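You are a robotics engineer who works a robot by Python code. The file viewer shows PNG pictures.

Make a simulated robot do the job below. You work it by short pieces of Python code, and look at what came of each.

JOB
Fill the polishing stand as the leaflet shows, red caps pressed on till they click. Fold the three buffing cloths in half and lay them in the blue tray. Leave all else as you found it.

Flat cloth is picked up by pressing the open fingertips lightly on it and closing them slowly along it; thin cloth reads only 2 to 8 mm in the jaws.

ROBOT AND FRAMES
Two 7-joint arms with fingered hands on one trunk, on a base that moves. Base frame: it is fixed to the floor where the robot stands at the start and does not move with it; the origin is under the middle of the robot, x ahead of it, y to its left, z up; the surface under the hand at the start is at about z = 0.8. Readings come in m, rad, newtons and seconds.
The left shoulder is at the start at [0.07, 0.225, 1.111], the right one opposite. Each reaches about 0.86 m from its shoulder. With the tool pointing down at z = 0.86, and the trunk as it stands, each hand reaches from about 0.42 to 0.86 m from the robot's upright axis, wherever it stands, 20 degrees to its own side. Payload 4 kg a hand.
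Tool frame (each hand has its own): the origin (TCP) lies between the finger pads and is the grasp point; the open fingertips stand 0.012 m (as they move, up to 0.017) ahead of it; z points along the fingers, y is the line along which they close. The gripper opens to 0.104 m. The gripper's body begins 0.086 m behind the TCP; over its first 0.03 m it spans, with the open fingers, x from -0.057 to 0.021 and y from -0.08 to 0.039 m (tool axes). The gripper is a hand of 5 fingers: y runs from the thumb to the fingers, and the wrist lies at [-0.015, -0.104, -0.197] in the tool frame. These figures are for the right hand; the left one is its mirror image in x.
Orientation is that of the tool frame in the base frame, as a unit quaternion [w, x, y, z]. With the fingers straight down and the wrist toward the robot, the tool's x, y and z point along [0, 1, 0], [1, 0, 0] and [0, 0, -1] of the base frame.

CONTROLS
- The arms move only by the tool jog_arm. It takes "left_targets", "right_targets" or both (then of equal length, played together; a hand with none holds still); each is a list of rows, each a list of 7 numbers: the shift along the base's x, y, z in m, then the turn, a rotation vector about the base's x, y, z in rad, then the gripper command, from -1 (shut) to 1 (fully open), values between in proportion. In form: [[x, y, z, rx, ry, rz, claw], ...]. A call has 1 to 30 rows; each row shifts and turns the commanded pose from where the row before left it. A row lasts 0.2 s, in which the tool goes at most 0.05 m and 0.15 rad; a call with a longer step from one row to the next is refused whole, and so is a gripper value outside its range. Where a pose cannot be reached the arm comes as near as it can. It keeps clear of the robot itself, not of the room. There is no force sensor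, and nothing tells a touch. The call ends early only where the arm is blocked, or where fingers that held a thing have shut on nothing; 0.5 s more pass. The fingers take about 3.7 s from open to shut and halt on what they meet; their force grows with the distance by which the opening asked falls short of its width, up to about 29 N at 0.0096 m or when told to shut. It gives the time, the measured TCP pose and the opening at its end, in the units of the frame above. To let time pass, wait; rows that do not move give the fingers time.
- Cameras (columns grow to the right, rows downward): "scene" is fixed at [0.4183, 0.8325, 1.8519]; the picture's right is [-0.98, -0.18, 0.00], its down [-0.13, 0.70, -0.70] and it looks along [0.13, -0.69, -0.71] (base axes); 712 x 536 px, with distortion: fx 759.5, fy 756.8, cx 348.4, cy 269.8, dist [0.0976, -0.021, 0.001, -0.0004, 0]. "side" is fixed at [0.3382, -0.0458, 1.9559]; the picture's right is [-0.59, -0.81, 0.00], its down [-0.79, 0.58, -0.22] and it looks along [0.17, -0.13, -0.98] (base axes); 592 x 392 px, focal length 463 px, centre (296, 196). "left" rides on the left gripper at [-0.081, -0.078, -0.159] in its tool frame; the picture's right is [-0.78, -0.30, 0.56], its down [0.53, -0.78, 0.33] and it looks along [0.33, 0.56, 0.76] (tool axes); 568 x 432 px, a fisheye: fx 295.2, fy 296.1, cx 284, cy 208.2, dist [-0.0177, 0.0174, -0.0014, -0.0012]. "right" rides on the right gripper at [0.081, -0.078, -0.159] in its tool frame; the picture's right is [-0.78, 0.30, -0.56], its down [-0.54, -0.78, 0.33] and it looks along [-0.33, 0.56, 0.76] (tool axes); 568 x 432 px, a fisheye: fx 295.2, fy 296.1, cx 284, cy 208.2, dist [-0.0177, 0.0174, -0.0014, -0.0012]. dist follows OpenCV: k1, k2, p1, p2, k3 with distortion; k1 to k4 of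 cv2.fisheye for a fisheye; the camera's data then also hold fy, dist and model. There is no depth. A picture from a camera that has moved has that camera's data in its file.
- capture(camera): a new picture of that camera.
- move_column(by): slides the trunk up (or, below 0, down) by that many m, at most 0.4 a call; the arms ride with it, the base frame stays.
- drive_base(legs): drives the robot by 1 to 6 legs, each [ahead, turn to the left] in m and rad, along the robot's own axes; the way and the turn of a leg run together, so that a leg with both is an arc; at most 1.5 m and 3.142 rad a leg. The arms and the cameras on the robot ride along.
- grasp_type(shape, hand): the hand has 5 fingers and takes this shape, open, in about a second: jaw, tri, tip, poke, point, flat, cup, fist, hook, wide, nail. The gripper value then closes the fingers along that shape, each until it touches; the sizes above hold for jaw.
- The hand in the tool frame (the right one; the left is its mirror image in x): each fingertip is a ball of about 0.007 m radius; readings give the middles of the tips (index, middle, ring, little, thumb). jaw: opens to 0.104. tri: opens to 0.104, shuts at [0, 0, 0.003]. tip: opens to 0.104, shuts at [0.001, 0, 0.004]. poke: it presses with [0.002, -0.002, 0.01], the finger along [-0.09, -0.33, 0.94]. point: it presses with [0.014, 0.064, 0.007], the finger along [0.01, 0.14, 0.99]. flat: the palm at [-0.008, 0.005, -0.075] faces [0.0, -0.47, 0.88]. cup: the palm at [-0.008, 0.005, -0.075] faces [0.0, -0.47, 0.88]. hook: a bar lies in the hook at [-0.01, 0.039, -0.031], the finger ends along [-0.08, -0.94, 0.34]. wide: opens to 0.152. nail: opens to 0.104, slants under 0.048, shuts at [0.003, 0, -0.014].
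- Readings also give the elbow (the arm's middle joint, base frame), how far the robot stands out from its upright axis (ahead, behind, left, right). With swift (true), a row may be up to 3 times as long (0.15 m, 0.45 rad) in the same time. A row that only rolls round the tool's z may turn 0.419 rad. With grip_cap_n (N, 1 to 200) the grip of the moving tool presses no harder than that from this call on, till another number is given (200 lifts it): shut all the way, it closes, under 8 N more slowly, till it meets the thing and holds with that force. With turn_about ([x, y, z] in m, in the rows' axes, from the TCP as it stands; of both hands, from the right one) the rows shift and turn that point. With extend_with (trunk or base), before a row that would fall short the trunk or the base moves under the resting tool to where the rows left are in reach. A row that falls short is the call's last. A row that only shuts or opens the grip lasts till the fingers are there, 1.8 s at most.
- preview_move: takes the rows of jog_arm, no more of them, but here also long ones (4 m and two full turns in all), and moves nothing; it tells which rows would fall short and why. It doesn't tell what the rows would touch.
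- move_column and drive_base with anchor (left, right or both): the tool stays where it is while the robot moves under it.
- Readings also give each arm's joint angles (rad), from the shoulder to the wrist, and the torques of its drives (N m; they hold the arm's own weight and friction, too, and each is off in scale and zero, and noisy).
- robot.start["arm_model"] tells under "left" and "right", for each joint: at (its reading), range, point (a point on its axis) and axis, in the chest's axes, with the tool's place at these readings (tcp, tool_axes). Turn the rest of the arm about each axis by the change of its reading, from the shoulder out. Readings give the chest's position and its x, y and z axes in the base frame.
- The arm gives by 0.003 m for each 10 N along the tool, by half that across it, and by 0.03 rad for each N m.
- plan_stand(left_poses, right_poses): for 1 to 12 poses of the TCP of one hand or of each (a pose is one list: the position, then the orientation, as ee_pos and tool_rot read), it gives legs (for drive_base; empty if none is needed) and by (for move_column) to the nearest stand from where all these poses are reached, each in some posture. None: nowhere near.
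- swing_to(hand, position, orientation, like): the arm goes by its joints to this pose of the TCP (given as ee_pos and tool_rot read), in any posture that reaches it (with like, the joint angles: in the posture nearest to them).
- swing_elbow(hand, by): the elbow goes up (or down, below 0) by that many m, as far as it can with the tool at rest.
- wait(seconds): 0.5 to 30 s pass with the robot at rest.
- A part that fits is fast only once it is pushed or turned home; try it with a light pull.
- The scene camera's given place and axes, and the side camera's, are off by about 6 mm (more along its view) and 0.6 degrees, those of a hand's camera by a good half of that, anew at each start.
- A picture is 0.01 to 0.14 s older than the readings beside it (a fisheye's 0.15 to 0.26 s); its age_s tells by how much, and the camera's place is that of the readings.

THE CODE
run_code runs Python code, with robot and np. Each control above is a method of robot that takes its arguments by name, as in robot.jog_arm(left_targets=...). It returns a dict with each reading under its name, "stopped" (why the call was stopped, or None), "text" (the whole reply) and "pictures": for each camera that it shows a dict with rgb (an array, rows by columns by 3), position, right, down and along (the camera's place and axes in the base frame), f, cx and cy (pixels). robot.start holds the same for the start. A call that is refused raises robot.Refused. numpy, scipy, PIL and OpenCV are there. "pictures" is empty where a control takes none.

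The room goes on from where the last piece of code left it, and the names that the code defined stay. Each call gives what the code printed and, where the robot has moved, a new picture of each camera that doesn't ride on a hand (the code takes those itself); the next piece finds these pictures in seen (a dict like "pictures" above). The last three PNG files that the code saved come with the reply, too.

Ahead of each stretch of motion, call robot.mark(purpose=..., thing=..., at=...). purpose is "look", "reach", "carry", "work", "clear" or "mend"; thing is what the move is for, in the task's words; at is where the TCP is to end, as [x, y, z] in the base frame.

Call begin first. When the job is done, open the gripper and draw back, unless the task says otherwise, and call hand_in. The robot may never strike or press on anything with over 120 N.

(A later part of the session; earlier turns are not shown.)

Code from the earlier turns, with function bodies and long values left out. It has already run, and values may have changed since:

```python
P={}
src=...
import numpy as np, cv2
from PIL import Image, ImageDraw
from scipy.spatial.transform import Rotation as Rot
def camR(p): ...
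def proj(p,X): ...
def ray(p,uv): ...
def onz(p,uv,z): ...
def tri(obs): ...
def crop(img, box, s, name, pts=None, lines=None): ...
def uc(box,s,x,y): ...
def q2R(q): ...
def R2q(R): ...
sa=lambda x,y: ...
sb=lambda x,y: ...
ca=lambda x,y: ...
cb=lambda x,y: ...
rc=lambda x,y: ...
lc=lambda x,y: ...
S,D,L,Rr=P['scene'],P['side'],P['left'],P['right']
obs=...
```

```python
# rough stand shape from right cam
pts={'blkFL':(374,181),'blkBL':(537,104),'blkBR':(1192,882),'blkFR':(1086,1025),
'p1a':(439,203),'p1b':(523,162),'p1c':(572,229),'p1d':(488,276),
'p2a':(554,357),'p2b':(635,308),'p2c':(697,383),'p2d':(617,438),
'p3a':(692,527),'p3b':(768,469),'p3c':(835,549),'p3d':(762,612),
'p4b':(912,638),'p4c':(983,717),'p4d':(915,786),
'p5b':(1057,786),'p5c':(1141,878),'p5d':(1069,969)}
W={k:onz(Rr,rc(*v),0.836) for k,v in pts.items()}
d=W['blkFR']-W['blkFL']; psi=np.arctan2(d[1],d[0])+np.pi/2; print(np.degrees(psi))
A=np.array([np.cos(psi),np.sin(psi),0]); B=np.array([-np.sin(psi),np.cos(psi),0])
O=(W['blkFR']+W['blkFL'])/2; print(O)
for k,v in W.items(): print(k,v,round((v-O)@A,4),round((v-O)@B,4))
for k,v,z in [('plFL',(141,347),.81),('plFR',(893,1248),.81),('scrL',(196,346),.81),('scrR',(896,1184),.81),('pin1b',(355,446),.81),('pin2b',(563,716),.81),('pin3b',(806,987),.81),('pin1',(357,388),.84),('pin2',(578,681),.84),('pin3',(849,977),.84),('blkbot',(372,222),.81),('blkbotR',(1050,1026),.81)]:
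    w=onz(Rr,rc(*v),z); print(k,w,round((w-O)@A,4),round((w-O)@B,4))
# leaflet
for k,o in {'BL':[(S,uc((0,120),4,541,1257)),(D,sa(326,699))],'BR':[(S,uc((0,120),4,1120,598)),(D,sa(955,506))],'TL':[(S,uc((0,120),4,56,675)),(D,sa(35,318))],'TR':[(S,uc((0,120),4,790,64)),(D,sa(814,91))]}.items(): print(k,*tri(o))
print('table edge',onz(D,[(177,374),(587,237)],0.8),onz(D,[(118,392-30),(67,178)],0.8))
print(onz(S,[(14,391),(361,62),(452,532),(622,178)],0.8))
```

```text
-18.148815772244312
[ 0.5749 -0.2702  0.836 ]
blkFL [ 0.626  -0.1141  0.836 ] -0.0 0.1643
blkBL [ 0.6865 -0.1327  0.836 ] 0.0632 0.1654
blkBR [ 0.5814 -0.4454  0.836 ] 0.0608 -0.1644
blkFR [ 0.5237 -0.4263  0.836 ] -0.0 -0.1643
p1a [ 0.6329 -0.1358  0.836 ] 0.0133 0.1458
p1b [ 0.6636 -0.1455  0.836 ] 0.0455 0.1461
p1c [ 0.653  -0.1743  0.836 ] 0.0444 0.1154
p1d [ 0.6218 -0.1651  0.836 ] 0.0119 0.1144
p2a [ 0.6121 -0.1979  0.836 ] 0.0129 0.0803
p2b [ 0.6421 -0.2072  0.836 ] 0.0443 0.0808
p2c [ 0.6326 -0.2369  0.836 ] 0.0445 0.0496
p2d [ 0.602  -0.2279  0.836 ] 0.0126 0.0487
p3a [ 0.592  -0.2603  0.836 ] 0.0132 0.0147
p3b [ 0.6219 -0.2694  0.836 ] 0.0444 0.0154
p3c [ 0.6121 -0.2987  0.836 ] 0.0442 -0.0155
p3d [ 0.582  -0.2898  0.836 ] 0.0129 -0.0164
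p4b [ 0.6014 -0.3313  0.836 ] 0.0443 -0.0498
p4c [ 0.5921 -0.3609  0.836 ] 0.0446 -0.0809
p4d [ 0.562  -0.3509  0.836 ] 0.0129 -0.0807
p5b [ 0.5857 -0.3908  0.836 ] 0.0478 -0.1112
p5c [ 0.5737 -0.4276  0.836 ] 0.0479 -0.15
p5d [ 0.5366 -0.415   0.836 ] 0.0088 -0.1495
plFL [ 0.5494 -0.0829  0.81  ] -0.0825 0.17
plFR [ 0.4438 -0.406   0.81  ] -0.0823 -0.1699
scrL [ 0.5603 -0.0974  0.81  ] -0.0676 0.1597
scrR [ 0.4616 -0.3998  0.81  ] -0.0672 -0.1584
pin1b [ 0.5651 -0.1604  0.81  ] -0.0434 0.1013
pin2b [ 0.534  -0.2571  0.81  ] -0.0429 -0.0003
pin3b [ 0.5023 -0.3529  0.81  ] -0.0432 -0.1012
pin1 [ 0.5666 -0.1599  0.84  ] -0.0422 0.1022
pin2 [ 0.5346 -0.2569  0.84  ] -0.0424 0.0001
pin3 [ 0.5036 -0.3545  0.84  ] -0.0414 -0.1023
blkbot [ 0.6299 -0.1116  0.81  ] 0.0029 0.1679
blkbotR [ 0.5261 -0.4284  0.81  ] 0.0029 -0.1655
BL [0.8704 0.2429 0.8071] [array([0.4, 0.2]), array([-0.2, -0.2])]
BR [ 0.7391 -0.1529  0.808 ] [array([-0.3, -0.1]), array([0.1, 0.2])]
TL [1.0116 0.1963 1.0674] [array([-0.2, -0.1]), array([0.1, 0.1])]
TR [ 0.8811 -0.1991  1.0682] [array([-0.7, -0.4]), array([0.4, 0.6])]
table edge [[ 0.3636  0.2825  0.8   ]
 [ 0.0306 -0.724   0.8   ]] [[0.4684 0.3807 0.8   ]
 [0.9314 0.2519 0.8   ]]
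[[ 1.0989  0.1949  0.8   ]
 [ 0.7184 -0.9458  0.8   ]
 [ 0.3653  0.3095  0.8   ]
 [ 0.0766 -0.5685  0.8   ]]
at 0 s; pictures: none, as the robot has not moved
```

```python
src2 = r'''
from scipy.ndimage import map_coordinates, gaussian_filter
import copy, time, pickle
def corr(p,c):
    # c: 6 numbers, shift and turn in the camera's own axes
    R=camR(p); q=dict(p); q['position']=p['position']+R.T@np.array(c[:3])
    R2=Rot.from_rotvec(c[3:]).as_matrix().T@R
    q['right'],q['down'],q['along']=R2; return q
def standF(M):
    ps=M['psi']; return np.array([M['ox'],M['oy'],0]),np.array([np.cos(ps),np.sin(ps),0]),np.array([-np.sin(ps),np.cos(ps),0])
def sl(M,abz):
    O,A,B=standF(M); abz=np.atleast_2d(abz)
    return O+abz[:,:1]*A+abz[:,1:2]*B+abz[:,2:3]*np.array([0,0,1.])
def pocket(M,i): return M['pa'],M['pb0']+(2-i)*M['pitch']+(M['pb4'] if i==4 else 0),(M['hw4'] if i==4 else M['hw'])
def pinab(M,i): return M['pina'],M['pinb0']+(1-i)*M['pinp']
def seg(a,b,t): a=np.array(a);b=np.array(b); return a+(b-a)*t[:,None]
def circ(c,r,z,t): return np.stack([c[0]+r*np.cos(t),c[1]+r*np.sin(t),z+0*t],1)
def sil(c,r,z0,z1,cp,s,t):
    d=cp[:2]-np.array(c[:2]); D=np.linalg.norm(d); an=np.arctan2(d[1],d[0])+s*np.arccos(min(1,r/D))
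    return np.stack([c[0]+r*np.cos(an)+0*t,c[1]+r*np.sin(an)+0*t,z0+(z1-z0)*t],1)
def stand_curves(M,cp):
    # name -> (function of t, t range)
    C={}; zt=M['zt']; zp=zt+M['hp']; zb=zp+M['hb']; hl=M['hl']; bd=M['bd']
    def L(n,a,b): C[n]=(lambda t,a=a,b=b: sl(M,seg(a,b,t)),(.12,.88))
    L('bF',(0,-hl,zb),(0,hl,zb)); L('bB',(bd,-hl,zb),(bd,hl,zb)); L('bL',(0,hl,zb),(bd,hl,zb)); L('bR',(0,-hl,zb),(bd,-hl,zb))
    L('bFb',(0,-hl,zp),(0,hl,zp)); L('bLb',(0,hl,zp),(bd,hl,zp)); L('bRb',(0,-hl,zp),(bd,-hl,zp))
    pf=M['pf']; pl=M['pl']
    L('pF',(pf,-pl,zp),(pf,pl,zp)); L('pL',(pf,pl,zp),(0,pl,zp)); L('pR',(pf,-pl,zp),(0,-pl,zp))
    for i in range(5):
        a,b,h=pocket(M,i)
        for n,z in (('t',zb),('b',zp+M['pfl'])):
            L(f'k{i}{n}F',(a-h,b-h,z),(a-h,b+h,z)); L(f'k{i}{n}B',(a+h,b-h,z),(a+h,b+h,z))
            L(f'k{i}{n}L',(a-h,b+h,z),(a+h,b+h,z)); L(f'k{i}{n}R',(a-h,b-h,z),(a+h,b-h,z))
    for i in range(3):
        c=sl(M,[*pinab(M,i),0])[0]
        for s in (-1,1): C[f'pin{i}s{s}']=(lambda t,c=c,s=s: sil(c,M['pinr'],zp,zp+M['pinh'],cp,s,t),(.15,.8))
    return C
KIND={'grey':'sb','pink':'sb','purple':'sb','white':'sb','teal':'tb','blue':'w','green':'w','black':'w','cap1':'c','cap2':'c','cap3':'c'}
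def obj_curves(M,cp,n,key=None):
    key=key or n; k=KIND[n]; c=(M[key+'x'],M[key+'y']); z0=M['zt']+M.get(key+'z',0); C={}
    if k in('sb','tb'):
        for s in (-1,1):
            C[f'{key}.b{s}']=(lambda t,s=s: sil(c,M[k+'r'],z0,z0+M[k+'h'],cp,s,t),(.15,.9))
        C[f'{key}.top']=(lambda t: circ(c,M[k+'cr'],z0+M[k+'H'],t),(0,2*np.pi))
        an=np.arctan2(cp[1]-c[1],cp[0]-c[0])
        C[f'{key}.bot']=(lambda t: circ(c,M[k+'r'],z0+M[k+'z0'],t+an),(-1.3,1.3))
    else:
        C[f'{key}.top']=(lambda t: circ(c,M[k+'r'],z0+M[k+'H'],t),(0,2*np.pi))
        if k=='w': C[f'{key}.hole']=(lambda t: circ(c,M['whr'],z0+M['wH'],t),(0,2*np.pi))
        else:
            an=np.arctan2(cp[1]-c[1],cp[0]-c[0])
            C[f'{key}.bot']=(lambda t: circ(c,M['cr'],z0,t+an),(-1.3,1.3))
            for s in (-1,1): C[f'{key}.b{s}']=(lambda t,s=s: sil(c,M['cr'],z0,z0+M['cH'],cp,s,t),(.1,.8))
    return C
def in_stand(M,X,m=0.0004):
    O,A,B=standF(M); a=(X-O)@A; b=(X-O)@B; z=X[...,2]; zp=M['zt']+M['hp']; zb=zp+M['hb']
    blk=(a>m)&(a<M['bd']-m)&(abs(b)<M['hl']-m)&(z<zb-m)
    for i in range(5):
        pa,pb,h=pocket(M,i); blk&=~((abs(a-pa)<h+m)&(abs(b-pb)<h+m))
    return blk
def in_objs(M,X,objs,skip=None):
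    r=np.zeros(X.shape[:-1],bool)
    for n,key in objs:
        if key==skip: continue
        k=KIND[n]; z0=M['zt']+M.get(key+'z',0)
        r|=(np.hypot(X[...,0]-M[key+'x'],X[...,1]-M[key+'y'])<M[k+'r']+0.002)&(X[...,2]<z0+M[k+'H']+.002)&(X[...,2]>z0-.002)
    return r
def vcam(M,v):
    p=corr(v['pic'],[M[f"{v['cam']}{i}"] for i in range(6)])
    if v['cam'] in('left','right'): p=corr(p,[M[f"{v['id']}_{i}"] for i in range(6)])
    return p
def curves(M,v,cp):
    C={}
    if v.get('stand',True): C.update(stand_curves(M,cp))
    for n,key in v['objs']: C.update(obj_curves(M,cp,n,key))
    return C
def measure(M,v,rng=2.5,step=2.0,thr=5):
    p=vcam(M,v); cp=p['position']; C=curves(M,v,cp); img=v['pic']['rgb'].astype(float); H,Wd=img.shape[:2]
    out={}; ss=np.arange(-rng-1,rng+1.01,.25)
    for n,(f,(t0,t1)) in C.items():
        if any(n.startswith(s) for s in v.get('skip',[])): continue
        tt=np.linspace(t0,t1,30); u=proj(p,f(tt)); Ln=np.linalg.norm(np.diff(u,axis=0),axis=1).sum()
        if not np.isfinite(Ln) or Ln<2 or Ln>3000: continue
        N=int(np.clip(Ln/step,2,40)); t=t0+(t1-t0)*(np.arange(N)+.5)/N
        X=f(t); u=proj(p,X); tg=proj(p,f(t+1e-4))-u; tg/=np.linalg.norm(tg,axis=1)[:,None]+1e-12; nr=np.stack([-tg[:,1],tg[:,0]],1)
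        ok=(u[:,0]>6)&(u[:,0]<Wd-7)&(u[:,1]>6)&(u[:,1]<H-7)
        if not ok.any(): continue
        d=cp-X; d/=np.linalg.norm(d,axis=1)[:,None]; Y=X[:,None]+d[:,None]*np.arange(.001,.12,.001)[None,:,None]
        ok&=~in_stand(M,Y).any(1); ok&=~in_objs(M,Y,v['objs']+v.get('occ',[]),n.split('.')[0]).any(1)
        if v.get('mask') is not None:
            ui=np.clip(np.round(u).astype(int),0,[Wd-1,H-1]); ok&=~v['mask'][ui[:,1],ui[:,0]]
        if not ok.any(): continue
        t,u,tg,nr=t[ok],u[ok],tg[ok],nr[ok]
        Q=u[:,None,None]+nr[:,None,None]*ss[None,:,None,None]+tg[:,None,None]*np.array([-.8,0,.8])[None,None,:,None]
        pr=np.stack([map_coordinates(v['sm'][...,c],[Q[...,1],Q[...,0]],order=3,prefilter=False,mode='nearest').mean(2) for c in range(3)],-1)
        g=np.linalg.norm(pr[:,4:]-pr[:,:-4],axis=2)/np.sqrt(3); s2=ss[2:-2]
        T=[];Qs=[];Ns=[];G=[]
        for j in range(len(t)):
            gj=g[j]; pk=np.where((gj[1:-1]>gj[:-2])&(gj[1:-1]>=gj[2:])&(gj[1:-1]>thr))[0]+1
            if not len(pk): continue
            i=pk[np.argmax(gj[pk]*np.exp(-.5*(s2[pk]/rng)**2))]
            o=s2[i]+.25*.5*(gj[i-1]-gj[i+1])/(gj[i-1]-2*gj[i]+gj[i+1])
            T.append(t[j]);Qs.append(u[j]+o*nr[j]);Ns.append(nr[j]);G.append(gj[i])
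        if T: out[n]=(np.array(T),np.array(Qs),np.array(Ns),np.clip(np.array(G)/15,.3,1))
    v['meas']=out
def vres(M,v):
    p=vcam(M,v); C=curves(M,v,p['position']); r=[]
    if v.get('meas'):
        ms=v['meas']; X=np.concatenate([C[n][0](m[0]) for n,m in ms.items()])
        q,nr,w=[np.concatenate([m[i] for m in ms.values()]) for i in (1,2,3)]
        r.append(((proj(p,X)-q)*nr).sum(1)*w/0.5)
    for key,uv in v.get('pts',{}).items():
        r.append((proj(p,[M[key+'X'],M[key+'Y'],M[key+'Z']])[0]-uv)/0.6)
    return np.concatenate(r) if r else np.zeros(0)
def solve(M,PR,views,free=None,iters=4):
    free=free or list(PR); n=len(free)
    for it in range(iters):
        H=np.zeros((n,n)); g=np.zeros(n)
        for v in views:
            r=vres(M,v)
            if not len(r): continue
            keys=[k for _,k in v['objs']]+list(v.get('pts',{}))
            J=np.zeros((len(r),n))
            for j,k in enumerate(free):
                own=OWN.get(k)
                if own is not None and own not in keys and own!=v['id'] and own!=v['cam']: continue
                M[k]+=1e-6; J[:,j]=(vres(M,v)-r)/1e-6; M[k]-=1e-6
            w=1/(1+(r/1.2)**2); H+=J.T@(J*w[:,None]); g+=J.T@(w*r)
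        for j,k in enumerate(free): H[j,j]+=1/PR[k][1]**2; g[j]+=(M[k]-PR[k][0])/PR[k][1]**2
        d=-np.linalg.solve(H,g)
        for j,k in enumerate(free): M[k]+=d[j]
    sd=np.sqrt(np.diag(np.linalg.inv(H))); return dict(zip(free,sd))
def addp(k,val,sd,own=None):
    M[k]=float(val); PR[k]=(float(val),sd)
    if own: OWN[k]=own
def mkview(pic,cam,id,objs=(),polys=(),**kw):
    from scipy.ndimage import spline_filter
    img=pic['rgb'].astype(float); sm=np.stack([spline_filter(gaussian_filter(img[...,c],.5)) for c in range(3)],-1)
    m=np.zeros(img.shape[:2],np.uint8)
    for pl in polys: cv2.fillPoly(m,[np.array(pl,np.int32)],1)
    v=dict(pic=pic,cam=cam,id=id,objs=[(o,o) if isinstance(o,str) else o for o in objs],mask=m>0,sm=sm,**kw)
    if cam in('left','right'):
        for i in range(6): addp(f'{id}_{i}',0,0.0006 if i<3 else 0.0015,id)
    return v
def show(v,box,s,name,meas=True):
    p=vcam(M,v); C=curves(M,v,p['position']); im=crop(v['pic']['rgb'],box,s,None); dr=ImageDraw.Draw(im)
    T=lambda q:((q[0]+.5-box[0])*s,(q[1]+.5-box[1])*s)
    for n,m in v.get('meas',{}).items():
        for a,b in zip(proj(p,C[n][0](m[0])),m[1]):
            x,y=T(a); dr.rectangle([x-1,y-1,x+1,y+1],fill=(255,255,0))
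            if meas: x,y=T(b); dr.rectangle([x-.5,y-.5,x+.5,y+.5],fill=(255,0,255))
    im.save(name)
'''
open('lib2.py','w').write(src2); exec(src2)
M={};PR={};OWN={}
for c,(a,b) in {'scene':(.005,.008),'side':(.005,.008),'left':(.003,.004),'right':(.003,.004)}.items():
    for i in range(6): addp(f'{c}{i}',0,(a*(1.5 if i==2 else 1)) if i<3 else b,c)
for k,v,s in [('ox',.5749,.01),('oy',-.2702,.01),('psi',np.radians(-18.15),.03),('zt',.8,.006),('hp',.012,.003),('hb',.024,.004),('hl',.1645,.003),('bd',.061,.003),('pf',-.0815,.003),('pl',.169,.003),('pa',.0287,.003),('pb0',0,.001),('pb4',0,.002),('pitch',.0652,.002),('hw',.0156,.002),('hw4',.0194,.002),('pfl',0,.002),('pina',-.0423,.003),('pinb0',0,.001),('pinp',.102,.002),('pinr',.003,.001),('pinh',.03,.0005),
 ('sbr',.014,.002),('sbh',.05,.0001),('sbcr',.0098,.002),('sbH',.072,.005),('sbz0',0.001,.001),('tbr',.018,.002),('tbh',.065,.0001),('tbcr',.011,.002),('tbH',.09,.005),('tbz0',0.001,.001),('wr',.0195,.002),('wH',.02,.004),('whr',.004,.001),('cr',.0088,.002),('cH',.018,.004)]: addp(k,v,s)
T0={k:tri(o)[0] for k,o in obs.items()}
for n in KIND: addp(n+'x',T0[n][0],.02,n); addp(n+'y',T0[n][1],.02,n)
vS=mkview(S,'scene','S0',[n for n in KIND],polys=[[(333,290),(335,245),(362,222),(410,205),(440,165),(520,160),(520,460),(430,460),(432,290),(410,285),(405,255),(372,265),(350,290)]])
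vD=mkview(D,'side','D0',[n for n in KIND],polys=[[(335,138),(338,114),(380,112),(440,150),(400,200),(350,197),(352,172),(360,165),(358,148)]])
vL=mkview(L,'left','L0',['purple','cap1','cap2','grey','teal'],polys=[[(0,260),(190,150),(270,165),(295,190),(280,210),(245,220),(250,260),(340,345),(330,370),(200,340),(150,432),(0,432)]])
vR=mkview(Rr,'right','R0',['purple','cap1','cap2','grey'],polys=[[(285,195),(300,165),(370,150),(568,260),(568,432),(420,432),(390,310),(240,365),(234,340),(290,290),(330,240),(320,220)]])
V=[vS,vD,vL,vR]
# coarse start from hand-picked points
la=lambda x,y:np.array([x,y],float)
camname={id(S):vS,id(D):vD,id(L):vL,id(Rr):vR}
for k,o in obs.items():
    if k in('whA','pin1','pin2','pin3','orB'): continue
    for ax,val in zip('XYZ',T0[k]): addp('P'+k+ax,val,.05,'P'+k)
    for p,uv in o: camname[id(p)].setdefault('pts',{})['P'+k]=uv
sd=solve(M,PR,V)
for n in KIND:
    M[n+'x']=M['P'+n+'X']; M[n+'y']=M['P'+n+'Y']; print(n,[round(M['P'+n+a],4) for a in 'XYZ'])
for k in ['yelA','yelB','orA','orC','whB','whD','plateFL','blkFL','blkBL']: print(k,[round(M['P'+k+a],4) for a in 'XYZ'])
for c in ['scene','side','left','right']: print(c,[round(M[f'{c}{i}'],4) for i in range(6)])
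t=time.time()
for rng in (3,2.5,2,1.5):
    for v in V: measure(M,v,rng)
    sd=solve(M,PR,V,iters=3)
print(time.time()-t)
print({k:(round(M[k],4),round(sd[k],4)) for k in M if not k.startswith('P')})
show(vR,(0,0,340,380),3.5,'a.png'); show(vL,(230,0,568,270),4,'b.png'); show(vS,(150,130,430,500),3.5,'c.png')
```

```text
grey [np.float64(0.6861), np.float64(-0.3341), np.float64(0.8713)]
pink [np.float64(0.6257), np.float64(-0.48), np.float64(0.8736)]
purple [np.float64(0.6485), np.float64(0.0211), np.float64(0.8714)]
white [np.float64(0.7458), np.float64(0.1305), np.float64(0.8717)]
teal [np.float64(0.6608), np.float64(0.1583), np.float64(0.89)]
blue [np.float64(0.5912), np.float64(0.2578), np.float64(0.8202)]
green [np.float64(0.7963), np.float64(0.2057), np.float64(0.8199)]
black [np.float64(0.2409), np.float64(-0.6552), np.float64(0.8223)]
cap1 [np.float64(0.7501), np.float64(0.0125), np.float64(0.8177)]
cap2 [np.float64(0.5681), np.float64(-0.0403), np.float64(0.8191)]
cap3 [np.float64(0.7343), np.float64(-0.5154), np.float64(0.8204)]
yelA [np.float64(0.5277), np.float64(-0.0393), np.float64(0.803)]
yelB [np.float64(0.6008), np.float64(0.1972), np.float64(0.8031)]
orA [np.float64(0.5126), np.float64(-0.0977), np.float64(0.8024)]
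orC [np.float64(0.1917), np.float64(-0.2341), np.float64(0.8031)]
whB [np.float64(0.3386), np.float64(-0.6055), np.float64(0.8049)]
whD [np.float64(0.1787), np.float64(-0.2907), np.float64(0.805)]
plateFL [np.float64(0.5484), np.float64(-0.0861), np.float64(0.8115)]
blkFL [np.float64(0.6234), np.float64(-0.1173), np.float64(0.8378)]
blkBL [np.float64(0.6835), np.float64(-0.1354), np.float64(0.8372)]
scene [np.float64(0.001), np.float64(0.0008), np.float64(-0.0012), np.float64(0.0015), np.float64(0.0023), np.float64(-0.0038)]
side [np.float64(0.0019), np.float64(-0.0001), np.float64(0.0032), np.float64(-0.0018), np.float64(0.003), np.float64(0.0028)]
left [np.float64(-0.0022), np.float64(-0.0009), np.float64(0.0003), np.float64(0.001), np.float64(-0.0016), np.float64(-0.0003)]
right [np.float64(-0.0001), np.float64(0.0011), np.float64(0.0017), np.float64(-0.0006), np.float64(0.0001), np.float64(-0.0006)]
8.64647126197815
{'scene0': (np.float64(0.0015), np.float64(0.0029)), 'scene1': (np.float64(-0.001), np.float64(0.0025)), 'scene2': (np.float64(-0.0031), np.float64(0.0049)), 'scene3': (np.float64(0.0001), np.float64(0.0011)), 'scene4': (np.float64(0.0026), np.float64(0.0019)), 'scene5': (np.float64(-0.0032), np.float64(0.002)), 'side0': (np.float64(0.0037), np.float64(0.0028)), 'side1': (np.float64(-0.0038), np.float64(0.0031)), 'side2': (np.float64(0.0013), np.float64(0.0037)), 'side3': (np.float64(-0.0056), np.float64(0.0025)), 'side4': (np.float64(0.0018), np.float64(0.0021)), 'side5': (np.float64(0.0035), np.float64(0.0024)), 'left0': (np.float64(-0.0012), np.float64(0.002)), 'left1': (np.float64(-0.0001), np.float64(0.0019)), 'left2': (np.float64(0.0044), np.float64(0.0023)), 'left3': (np.float64(0.001), np.float64(0.0024)), 'left4': (np.float64(-0.0021), np.float64(0.0022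)), 'left5': (np.float64(-0.0039), np.float64(0.0023)), 'right0': (np.float64(-0.0009), np.float64(0.002)), 'right1': (np.float64(-0.0008), np.float64(0.002)), 'right2': (np.float64(0.0006), np.float64(0.0024)), 'right3': (np.float64(-0.0064), np.float64(0.0022)), 'right4': (np.float64(-0.0004), np.float64(0.0021)), 'right5': (np.float64(-0.0009), np.float64(0.0022)), 'ox': (np.float64(0.5727), np.float64(0.0021)), 'oy': (np.float64(-0.2707), np.float64(0.002)), 'psi': (np.float64(-0.3192), np.float64(0.0024)), 'zt': (np.float64(0.8018), np.float64(0.0028)), 'hp': (np.float64(0.0107), np.float64(0.0003)), 'hb': (np.float64(0.0241), np.float64(0.0002)), 'hl': (np.float64(0.1642), np.float64(0.0007)), 'bd': (np.float64(0.0618), np.float64(0.0004)), 'pf': (np.float64(-0.0826), np.float64(0.0003)), 'pl': (np.float64(0.1691), np.float64(0.0007)), 'pa': (np.float64(0.0279), np.float64(0.0002)), 'pb0': (np.float64(-0.0001), np.float64(0.0001)), 'pb4': (np.float64(0.0), np.float64(0.0002)), 'pitch': (np.float64(0.0647), np.float64(0.0003)), 'hw': (np.float64(0.0157), np.float64(0.0001)), 'hw4': (np.float64(0.0197), np.float64(0.0001)), 'pfl': (np.float64(0.0031), np.float64(0.0003)), 'pina': (np.float64(-0.0409), np.float64(0.0003)), 'pinb0': (np.float64(0.0018), np.float64(0.0002)), 'pinp': (np.float64(0.1032), np.float64(0.0005)), 'pinr': (np.float64(0.0031), np.float64(0.0002)), 'pinh': (np.float64(0.03), np.float64(0.0005)), 'sbr': (np.float64(0.015), np.float64(0.0001)), 'sbh': (np.float64(0.05), np.float64(0.0001)), 'sbcr': (np.float64(0.0106), np.float64(0.0001)), 'sbH': (np.float64(0.0699), np.float64(0.0004)), 'sbz0': (np.float64(0.0013), np.float64(0.0004)), 'tbr': (np.float64(0.0187), np.float64(0.0002)), 'tbh': (np.float64(0.065), np.float64(0.0001)), 'tbcr': (np.float64(0.0103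), np.float64(0.0001)), 'tbH': (np.float64(0.0884), np.float64(0.0006)), 'tbz0': (np.float64(0.0013), np.float64(0.0006)), 'wr': (np.float64(0.0201), np.float64(0.0001)), 'wH': (np.float64(0.019), np.float64(0.0006)), 'whr': (np.float64(0.0041), np.float64(0.0002)), 'cr': (np.float64(0.0088), np.float64(0.0001)), 'cH': (np.float64(0.0163), np.float64(0.0003)), 'greyx': (np.float64(0.6846), np.float64(0.0023)), 'greyy': (np.float64(-0.3334), np.float64(0.0022)), 'pinkx': (np.float64(0.6246), np.float64(0.0024)), 'pinky': (np.float64(-0.4805), np.float64(0.0025)), 'purplex': (np.float64(0.6475), np.float64(0.0021)), 'purpley': (np.float64(0.0221), np.float64(0.0019)), 'whitex': (np.float64(0.7456), np.float64(0.0023)), 'whitey': (np.float64(0.132), np.float64(0.0021)), 'tealx': (np.float64(0.6601), np.float64(0.0022)), 'tealy': (np.float64(0.1592), np.float64(0.0021)), 'bluex': (np.float64(0.5903), np.float64(0.0021)), 'bluey': (np.float64(0.2588), np.float64(0.0023)), 'greenx': (np.float64(0.7956), np.float64(0.0025)), 'greeny': (np.float64(0.2067), np.float64(0.0024)), 'blackx': (np.float64(0.2392), np.float64(0.0026)), 'blacky': (np.float64(-0.6554), np.float64(0.0032)), 'cap1x': (np.float64(0.7495), np.float64(0.0023)), 'cap1y': (np.float64(0.0136), np.float64(0.002)), 'cap2x': (np.float64(0.5668), np.float64(0.002)), 'cap2y': (np.float64(-0.0395), np.float64(0.0019)), 'cap3x': (np.float64(0.7336), np.float64(0.0026)), 'cap3y': (np.float64(-0.5167), np.float64(0.0027)), 'L0_0': (np.float64(-0.0), np.float64(0.0006)), 'L0_1': (np.float64(-0.0), np.float64(0.0006)), 'L0_2': (np.float64(0.0001), np.float64(0.0006)), 'L0_3': (np.float64(0.0001), np.float64(0.0014)), 'L0_4': (np.float64(-0.0003), np.float64(0.0014)), 'L0_5': (np.float64(-0.0006), np.float64(0.0014)), 'R0_0':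 (np.float64(-0.0), np.float64(0.0006)), 'R0_1': (np.float64(-0.0), np.float64(0.0006)), 'R0_2': (np.float64(0.0), np.float64(0.0006)), 'R0_3': (np.float64(-0.0009), np.float64(0.0014)), 'R0_4': (np.float64(-0.0001), np.float64(0.0014)), 'R0_5': (np.float64(-0.0001), np.float64(0.0014))}
at 0 s; pictures: a.png, b.png, c.png
```

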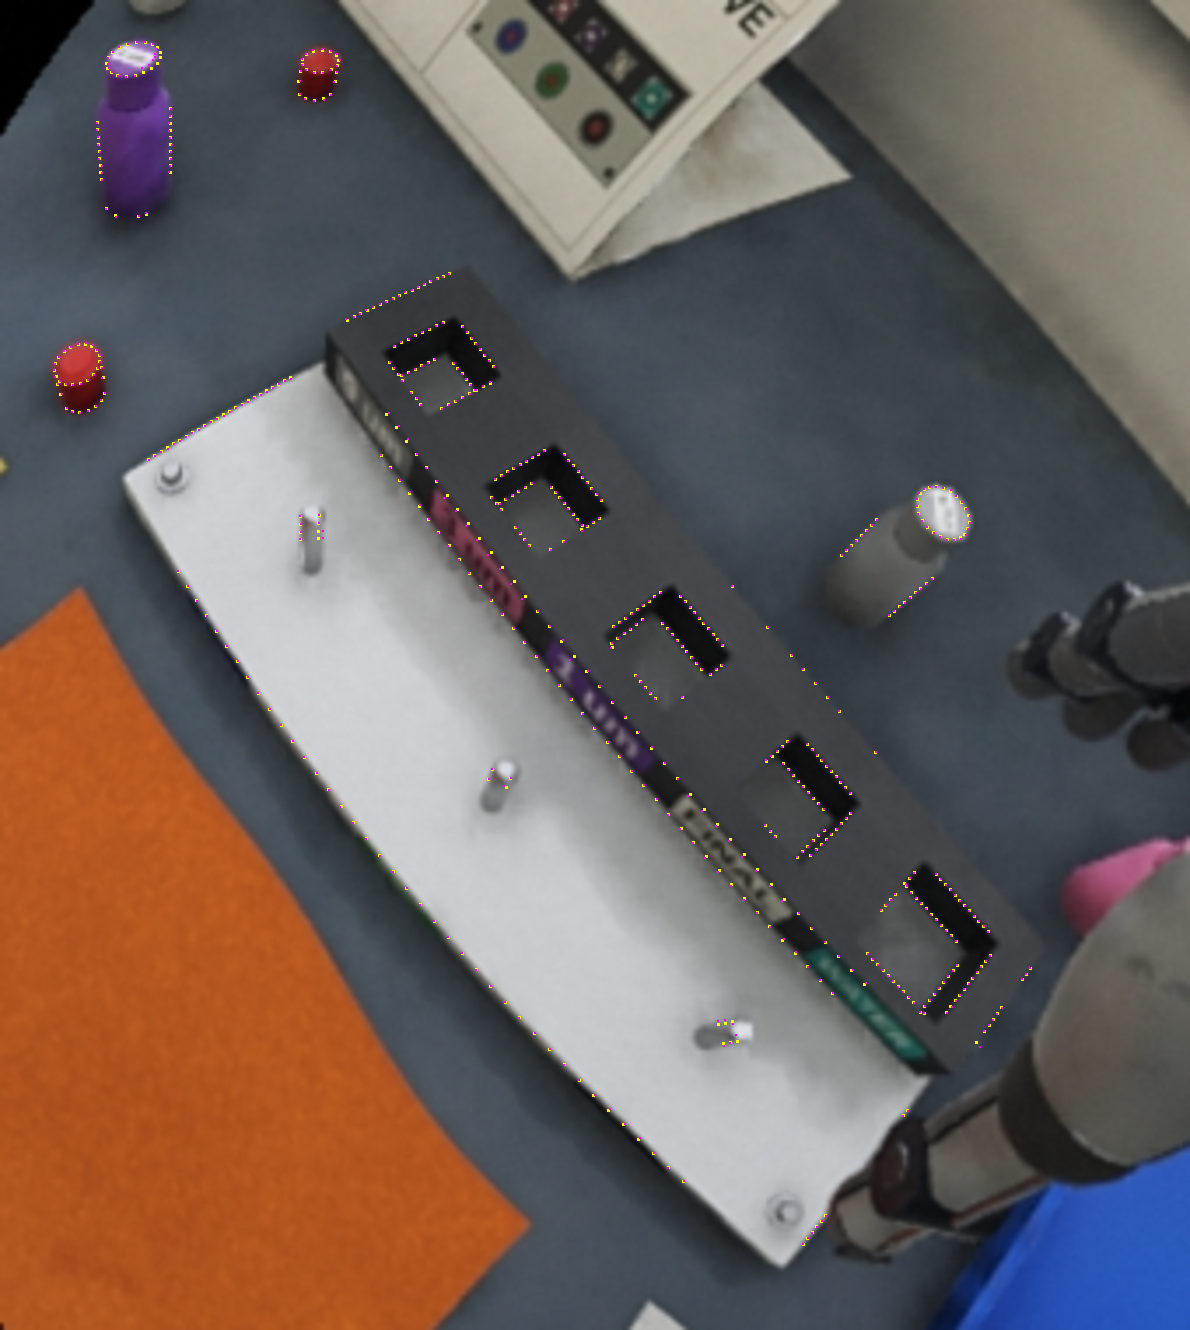

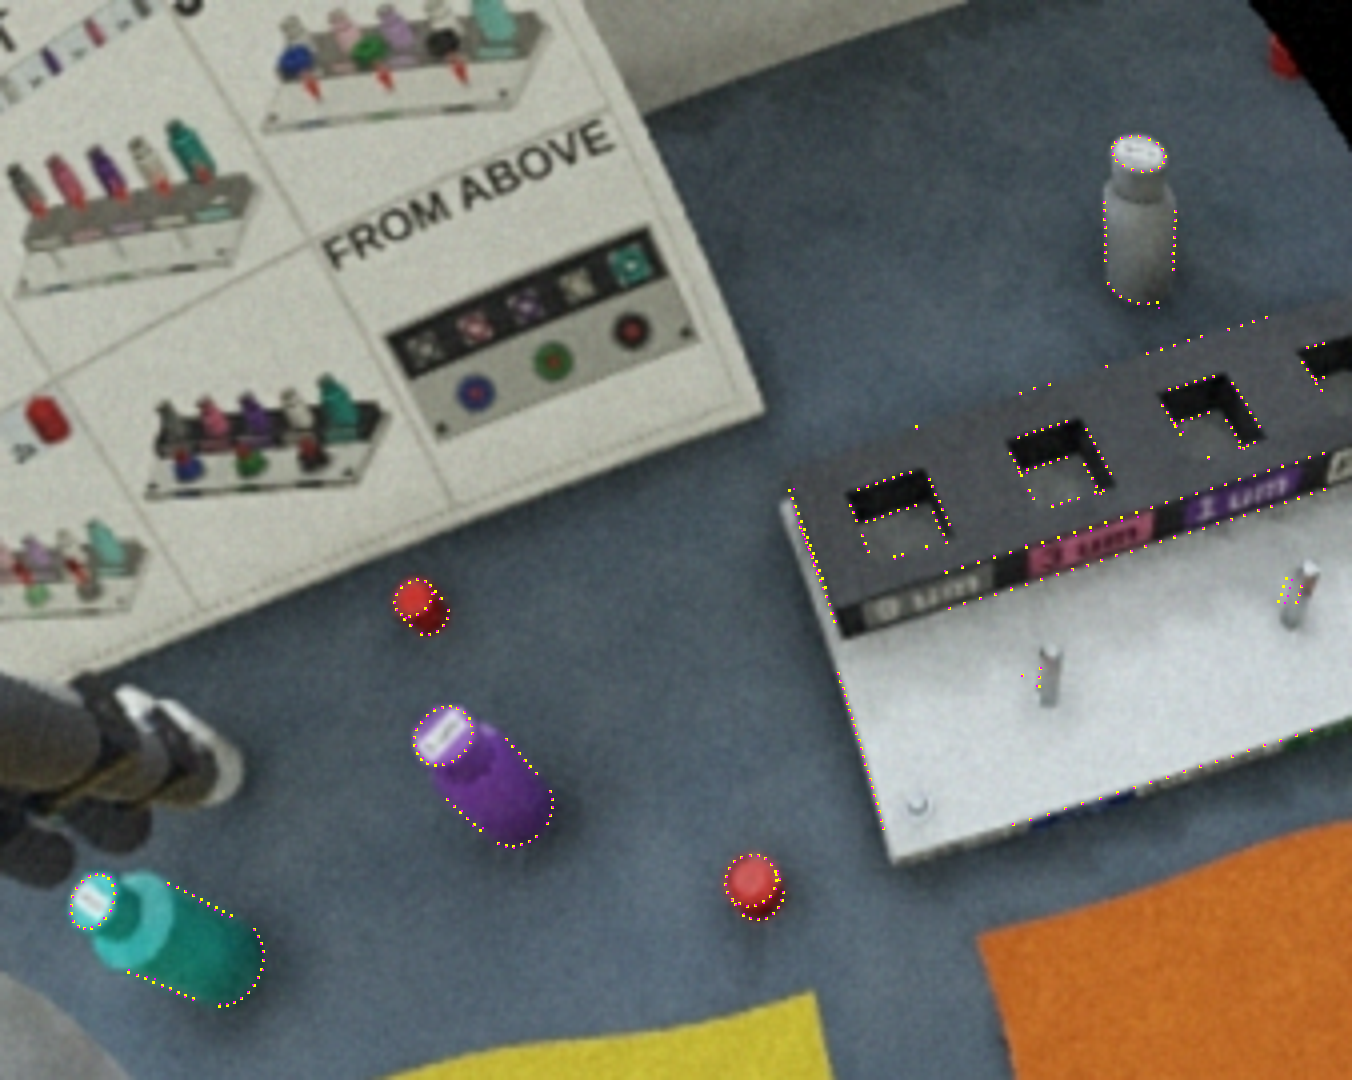

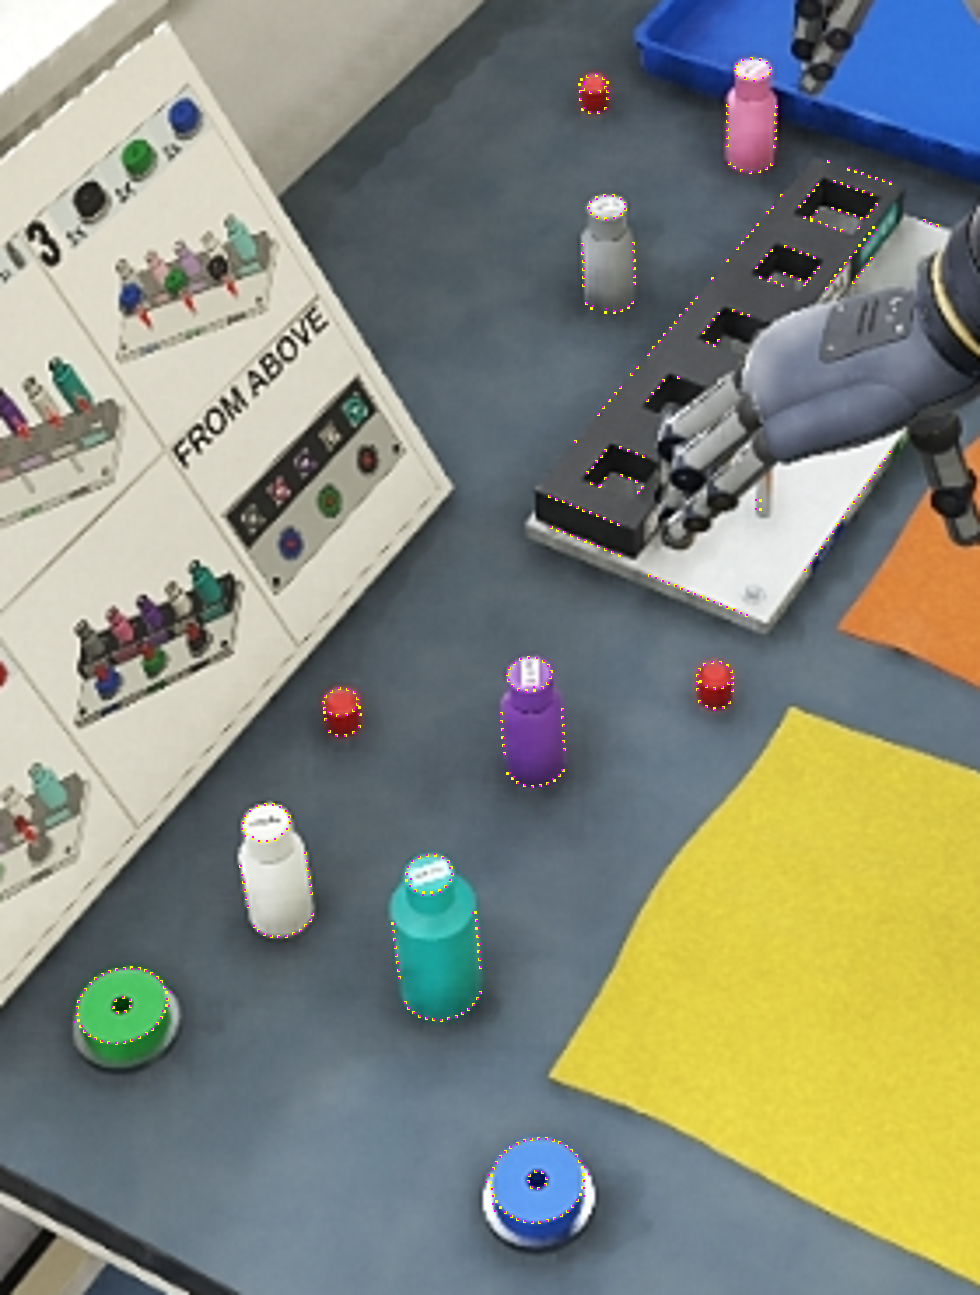

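```python
src3=r'''
R0=np.array([[0,1,0],[1,0,0],[0,0,-1.]]).T
def Ry(phi): return Rot.from_euler('z',phi,degrees=True).as_matrix()@R0
AM=robot.start['arm_model']
def fk(h,q,full=False):
    m=AM[h]; R=np.eye(3); t=np.zeros(3); pts=[]; axs=[]
    for i in range(7):
        p=np.array(m['point'][i]); a=np.array(m['axis'][i]); a=a/np.linalg.norm(a)
        pts.append(R@p+t); axs.append(R@a)
        Ri=Rot.from_rotvec(a*(q[i]-m['at'][i])).as_matrix()
        t=t+R@(p-Ri@p); R=R@Ri
    X=R@np.array(m['tcp'])+t; Rt=R@np.array(m['tool_axes']).T
    return (X,Rt,np.array(pts),np.array(axs)) if full else (X,Rt)
def ik(h,X,R,base=(0,0,0),zc=1.1107,q0=None):
    Rb=Rot.from_euler('z',base[2],degrees=True).as_matrix()
    Xc=Rb.T@(np.array(X)-[base[0],base[1],zc]); Rc=Rb.T@R
    lo,hi=np.array(AM[h]['range']).T; q=np.array(q0 if q0 is not None else AM[h]['at'],float); mid=(lo+hi)/2
    for it in range(80):
        x,r,pts,axs=fk(h,q,True)
        e=np.r_[Xc-x,0.3*Rot.from_matrix(Rc@r.T).as_rotvec()]
        J=np.r_[np.cross(axs,x-pts).T,0.3*axs.T]
        Jp=J.T@np.linalg.inv(J@J.T+1e-4*np.eye(6))
        gq=-((q-mid)/((hi-lo)/2))**7*0.3
        dq=Jp@e+(np.eye(7)-np.linalg.pinv(J)@J)@gq*(it<65)
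        q=np.clip(q+dq*min(1,.3/(abs(dq).max()+1e-9)),lo+.03,hi-.03)
    x,r,pts,axs=fk(h,q,True)
    return q,np.linalg.norm(Xc-x)+0.3*np.linalg.norm(Rot.from_matrix(Rc@r.T).as_rotvec()),Rb@pts[3]+[base[0],base[1],zc]
'''
open('lib3.py','w').write(src3); exec(src3)
def ony(p,uv,y):
    d=ray(p,uv)[0]; return p['position']+d*(y-p['position'][1])/d[1]
for uv in [(655,275),(625,300),(632,360),(660,200),(700,480),(670,500)]: print(uv,ony(S,uv,0))
pk=[sl(M,[*pocket(M,i)[:2],0])[0] for i in range(5)]; pn=[sl(M,[*pinab(M,i),0])[0] for i in range(3)]
xy=lambda n:np.array([M[n+'x'],M[n+'y'],0])
tasks={'left':[('purple',xy('purple'),.845),('white',xy('white'),.845),('teal',xy('teal'),.86),('blue',xy('blue'),.815),('green',xy('green'),.815),('cap1',xy('cap1'),.815),('cap2',xy('cap2'),.815),('pk2',pk[2],.88),('pk3',pk[3],.88),('pk4',pk[4],.9),('pin0',pn[0],.83),('pin1',pn[1],.83)],
'right':[('grey',xy('grey'),.845),('pink',xy('pink'),.845),('black',xy('black'),.815),('cap3',xy('cap3'),.815),('pk0',pk[0],.86),('pk1',pk[1],.86),('pin2',pn[2],.83)]}
base=(0.08,-0.015,-18.3)
yaws=list(range(-150,91,15))
print(' '*14,' '.join(f'{y:4d}' for y in yaws))
for h in tasks:
    for n,X,z in tasks[h]:
        row=[]
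        for y in yaws:
            q,e,el=ik(h,X+[0,0,z],Ry(y),base); row.append(f'{q[3]:4.1f}' if e<.002 else '   .')
        print(f'{h:6s}{n:8s}',' '.join(row))
```

```text
(655, 275) [0.1296 0.     1.0626]
(625, 300) [ 0.1557 -0.      1.0039]
(632, 360) [0.112  0.     0.8695]
(660, 200) [0.1608 0.     1.1979]
(700, 480) [-0.0822  0.      0.5608]
(670, 500) [-0.0544  0.      0.4745]
               -150 -135 -120 -105  -90  -75  -60  -45  -30  -15    0   15   30   45   60   75   90
left  purple    1.2  1.3  1.5  1.6  1.7  1.8  1.9  2.0  2.1  2.1  2.1  2.0  2.0  1.9  1.8  1.6  1.5
left  white     0.5  0.7  0.9  1.0  1.2  1.4  1.5  1.6  1.7  1.8  1.8  1.8  1.7  1.7  1.5  1.4  1.3
left  teal      1.2  1.3  1.4  1.5  1.6  1.7  1.9  2.0  2.0  2.1  2.1  2.1  2.1  2.0  1.9  1.8  1.7
left  blue      1.5  1.5  1.6  1.7  1.7  1.8  2.0  2.1  2.2  2.2  2.3  2.3  2.3  2.3  2.2  2.1  2.0
left  green       .    .    .  0.2  0.7  0.9  1.1  1.3  1.4  1.5  1.5  1.6  1.5  1.5  1.3  1.2  1.0
left  cap1        .  0.5  0.7  1.0  1.1  1.3  1.4  1.5  1.6  1.7  1.7  1.6  1.5  1.4  1.3  1.1  0.9
left  cap2      1.5  1.6  1.7  1.8  1.9  2.0  2.1  2.2  2.2  2.2  2.2  2.1  2.0  1.9  1.8    .    .
left  pk2       0.4  0.7  1.0  1.2  1.3  1.4  1.5  1.5  1.5  1.5  1.4  1.2  1.1  0.8    .    .    .
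left  pk3         .  0.3  0.7  1.0  1.1  1.3  1.3  1.3  1.3  1.2  1.1  0.9    .    .    .    .    .
left  pk4         .    .    .  0.7  0.9  1.0  1.1  1.1  1.0    .    .    .    .    .    .    .    .
left  pin0      1.2  1.4  1.5  1.6  1.8  1.9  1.9  2.0  2.0  1.9  1.9  1.8  1.7  1.5  1.4  1.3    .
left  pin1      1.0  1.2  1.3  1.5  1.6  1.7  1.7  1.8  1.7  1.7  1.6  1.5  1.3  1.2  1.0    .    .
right grey        .    .    .  0.6  0.9  1.1  1.2  1.3  1.4  1.4  1.4  1.3  1.2  1.0  0.8  0.5    .
right pink        .    .  0.8    .  1.2  1.3  1.4  1.5  1.5  1.5  1.4  1.3  1.2  1.0  0.8  0.4    .
right black     1.8  1.9  2.0  2.1  2.1  2.1  2.1  2.1  2.0  1.9  1.8  1.7  1.5  1.4  1.3  1.3  1.2
right cap3        .    .    .    .    .    .  0.5  0.7  0.7  0.7  0.5    .    .    .    .    .    .
right pk0         .    .    .  0.7  1.0  1.1  1.3  1.4  1.5  1.6  1.6  1.6  1.6  1.5  1.3  1.2  1.0
right pk1         .    .  0.8  1.0  1.2  1.4  1.5  1.6  1.7  1.7  1.7  1.7  1.6  1.5  1.4  1.3  1.1
right pin2        .    .    .    .  1.8  1.9  2.0  2.1  2.1  2.1  2.1  2.0  2.0  1.8  1.7  1.6  1.5
at 0 s; pictures: none, as the robot has not moved
```

```python
def rd(r,h=None):
    for hh in ([h] if h else ['left','right']):
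        R=q2R(r[hh+'_tool_rot']); yaw=np.degrees(np.arctan2(R[1,1],R[0,1]))
        print(hh,np.array(r[hh+'_ee_pos']),'yaw %.1f'%yaw,'z',R[:,2],'w',r[hh+'_width'],'q',np.array(r[hh+'_joint angles']),'el',r[hh+'_elbow'])
    print('t',r['time_s'],'stopped',r['stopped'],'chest',r['chest position'])
robot.mark(purpose='reach',thing='grey bottle',at=[0.685,-0.333,0.845])
r=robot.drive_base(legs=[[0.085,-0.319]])
print(r['text'])
r=robot.grasp_type(shape='tri',hand='right')
print(r['right_fingertips'],r['right_width'])
time.sleep(.3)
def cap(c):
    r=robot.capture(camera=c); p=r['pictures'][c]; p['r']={k:v for k,v in r.items() if k!='pictures'}; return p
L1=cap('left'); R1=cap('right')
print(L1['r'].keys())
Image.fromarray(np.hstack([L1['rgb'],R1['rgb']])).save('a.png')
```

```text
time_s: 2.0
left_ee_pos: [0.573, -0.1313, 1.0403]
left_tool_rot: [0.0, 0.813, 0.582, 0.0]
left_width: 0.1037
left_shape: jaw
left_fingertips: [[-0.0056, 0.0586, 0.0025], [0.0113, 0.0591, 0.004], [0.0283, 0.0597, 0.0001], [0.0428, 0.0568, -0.0189], [0.0008, -0.0598, 0.0018]]
left_joint angles: [1.768, 0.49, -1.379, 1.965, 1.196, -1.691, 1.412]
left_joint torques: [11.63, -1.25, 5.6, -0.12, -0.94, 0.39, -0.17]
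left_elbow: [0.543, 0.213, 1.173]
right_ee_pos: [0.4524, -0.5097, 0.9718]
right_tool_rot: [0.0, 0.813, 0.583, 0.0]
right_width: 0.1037
right_shape: jaw
right_fingertips: [[0.006, 0.0576, 0.0025], [-0.0115, 0.0586, 0.0047], [-0.0282, 0.0591, -0.0001], [-0.043, 0.0571, -0.0189], [-0.0006, -0.0596, 0.0013]]
right_joint angles: [0.66, 0.953, -0.161, 2.039, 0.956, -1.73, 0.475]
right_joint torques: [10.04, 7.02, 5.49, 2.6, -0.44, 0.74, 0.02]
right_elbow: [0.117, -0.545, 0.97]
trunk travel left (down, up): [-0.606, 0.334]
robot x, y, heading: [0.0806, -0.0137, -0.324]
stands out: [0.59, 0.27, 0.43, 0.57]
chest position: [0.0815, -0.0131, 1.1107]
chest axes: [[0.9468, -0.3218, 0.0002], [0.3218, 0.9468, -0.0002], [-0.0002, 0.0002, 1.0]]
[[0.0084, 0.0575, 0.0023], [-0.0087, 0.0589, 0.0042], [-0.0261, -0.0069, -0.0502], [-0.0365, -0.0081, -0.0545], [-0.0006, -0.0596, 0.0013]] 0.1023
dict_keys(['stopped', 'text', 'taken'])
at 3 s; pictures: scene, side, a.png
```

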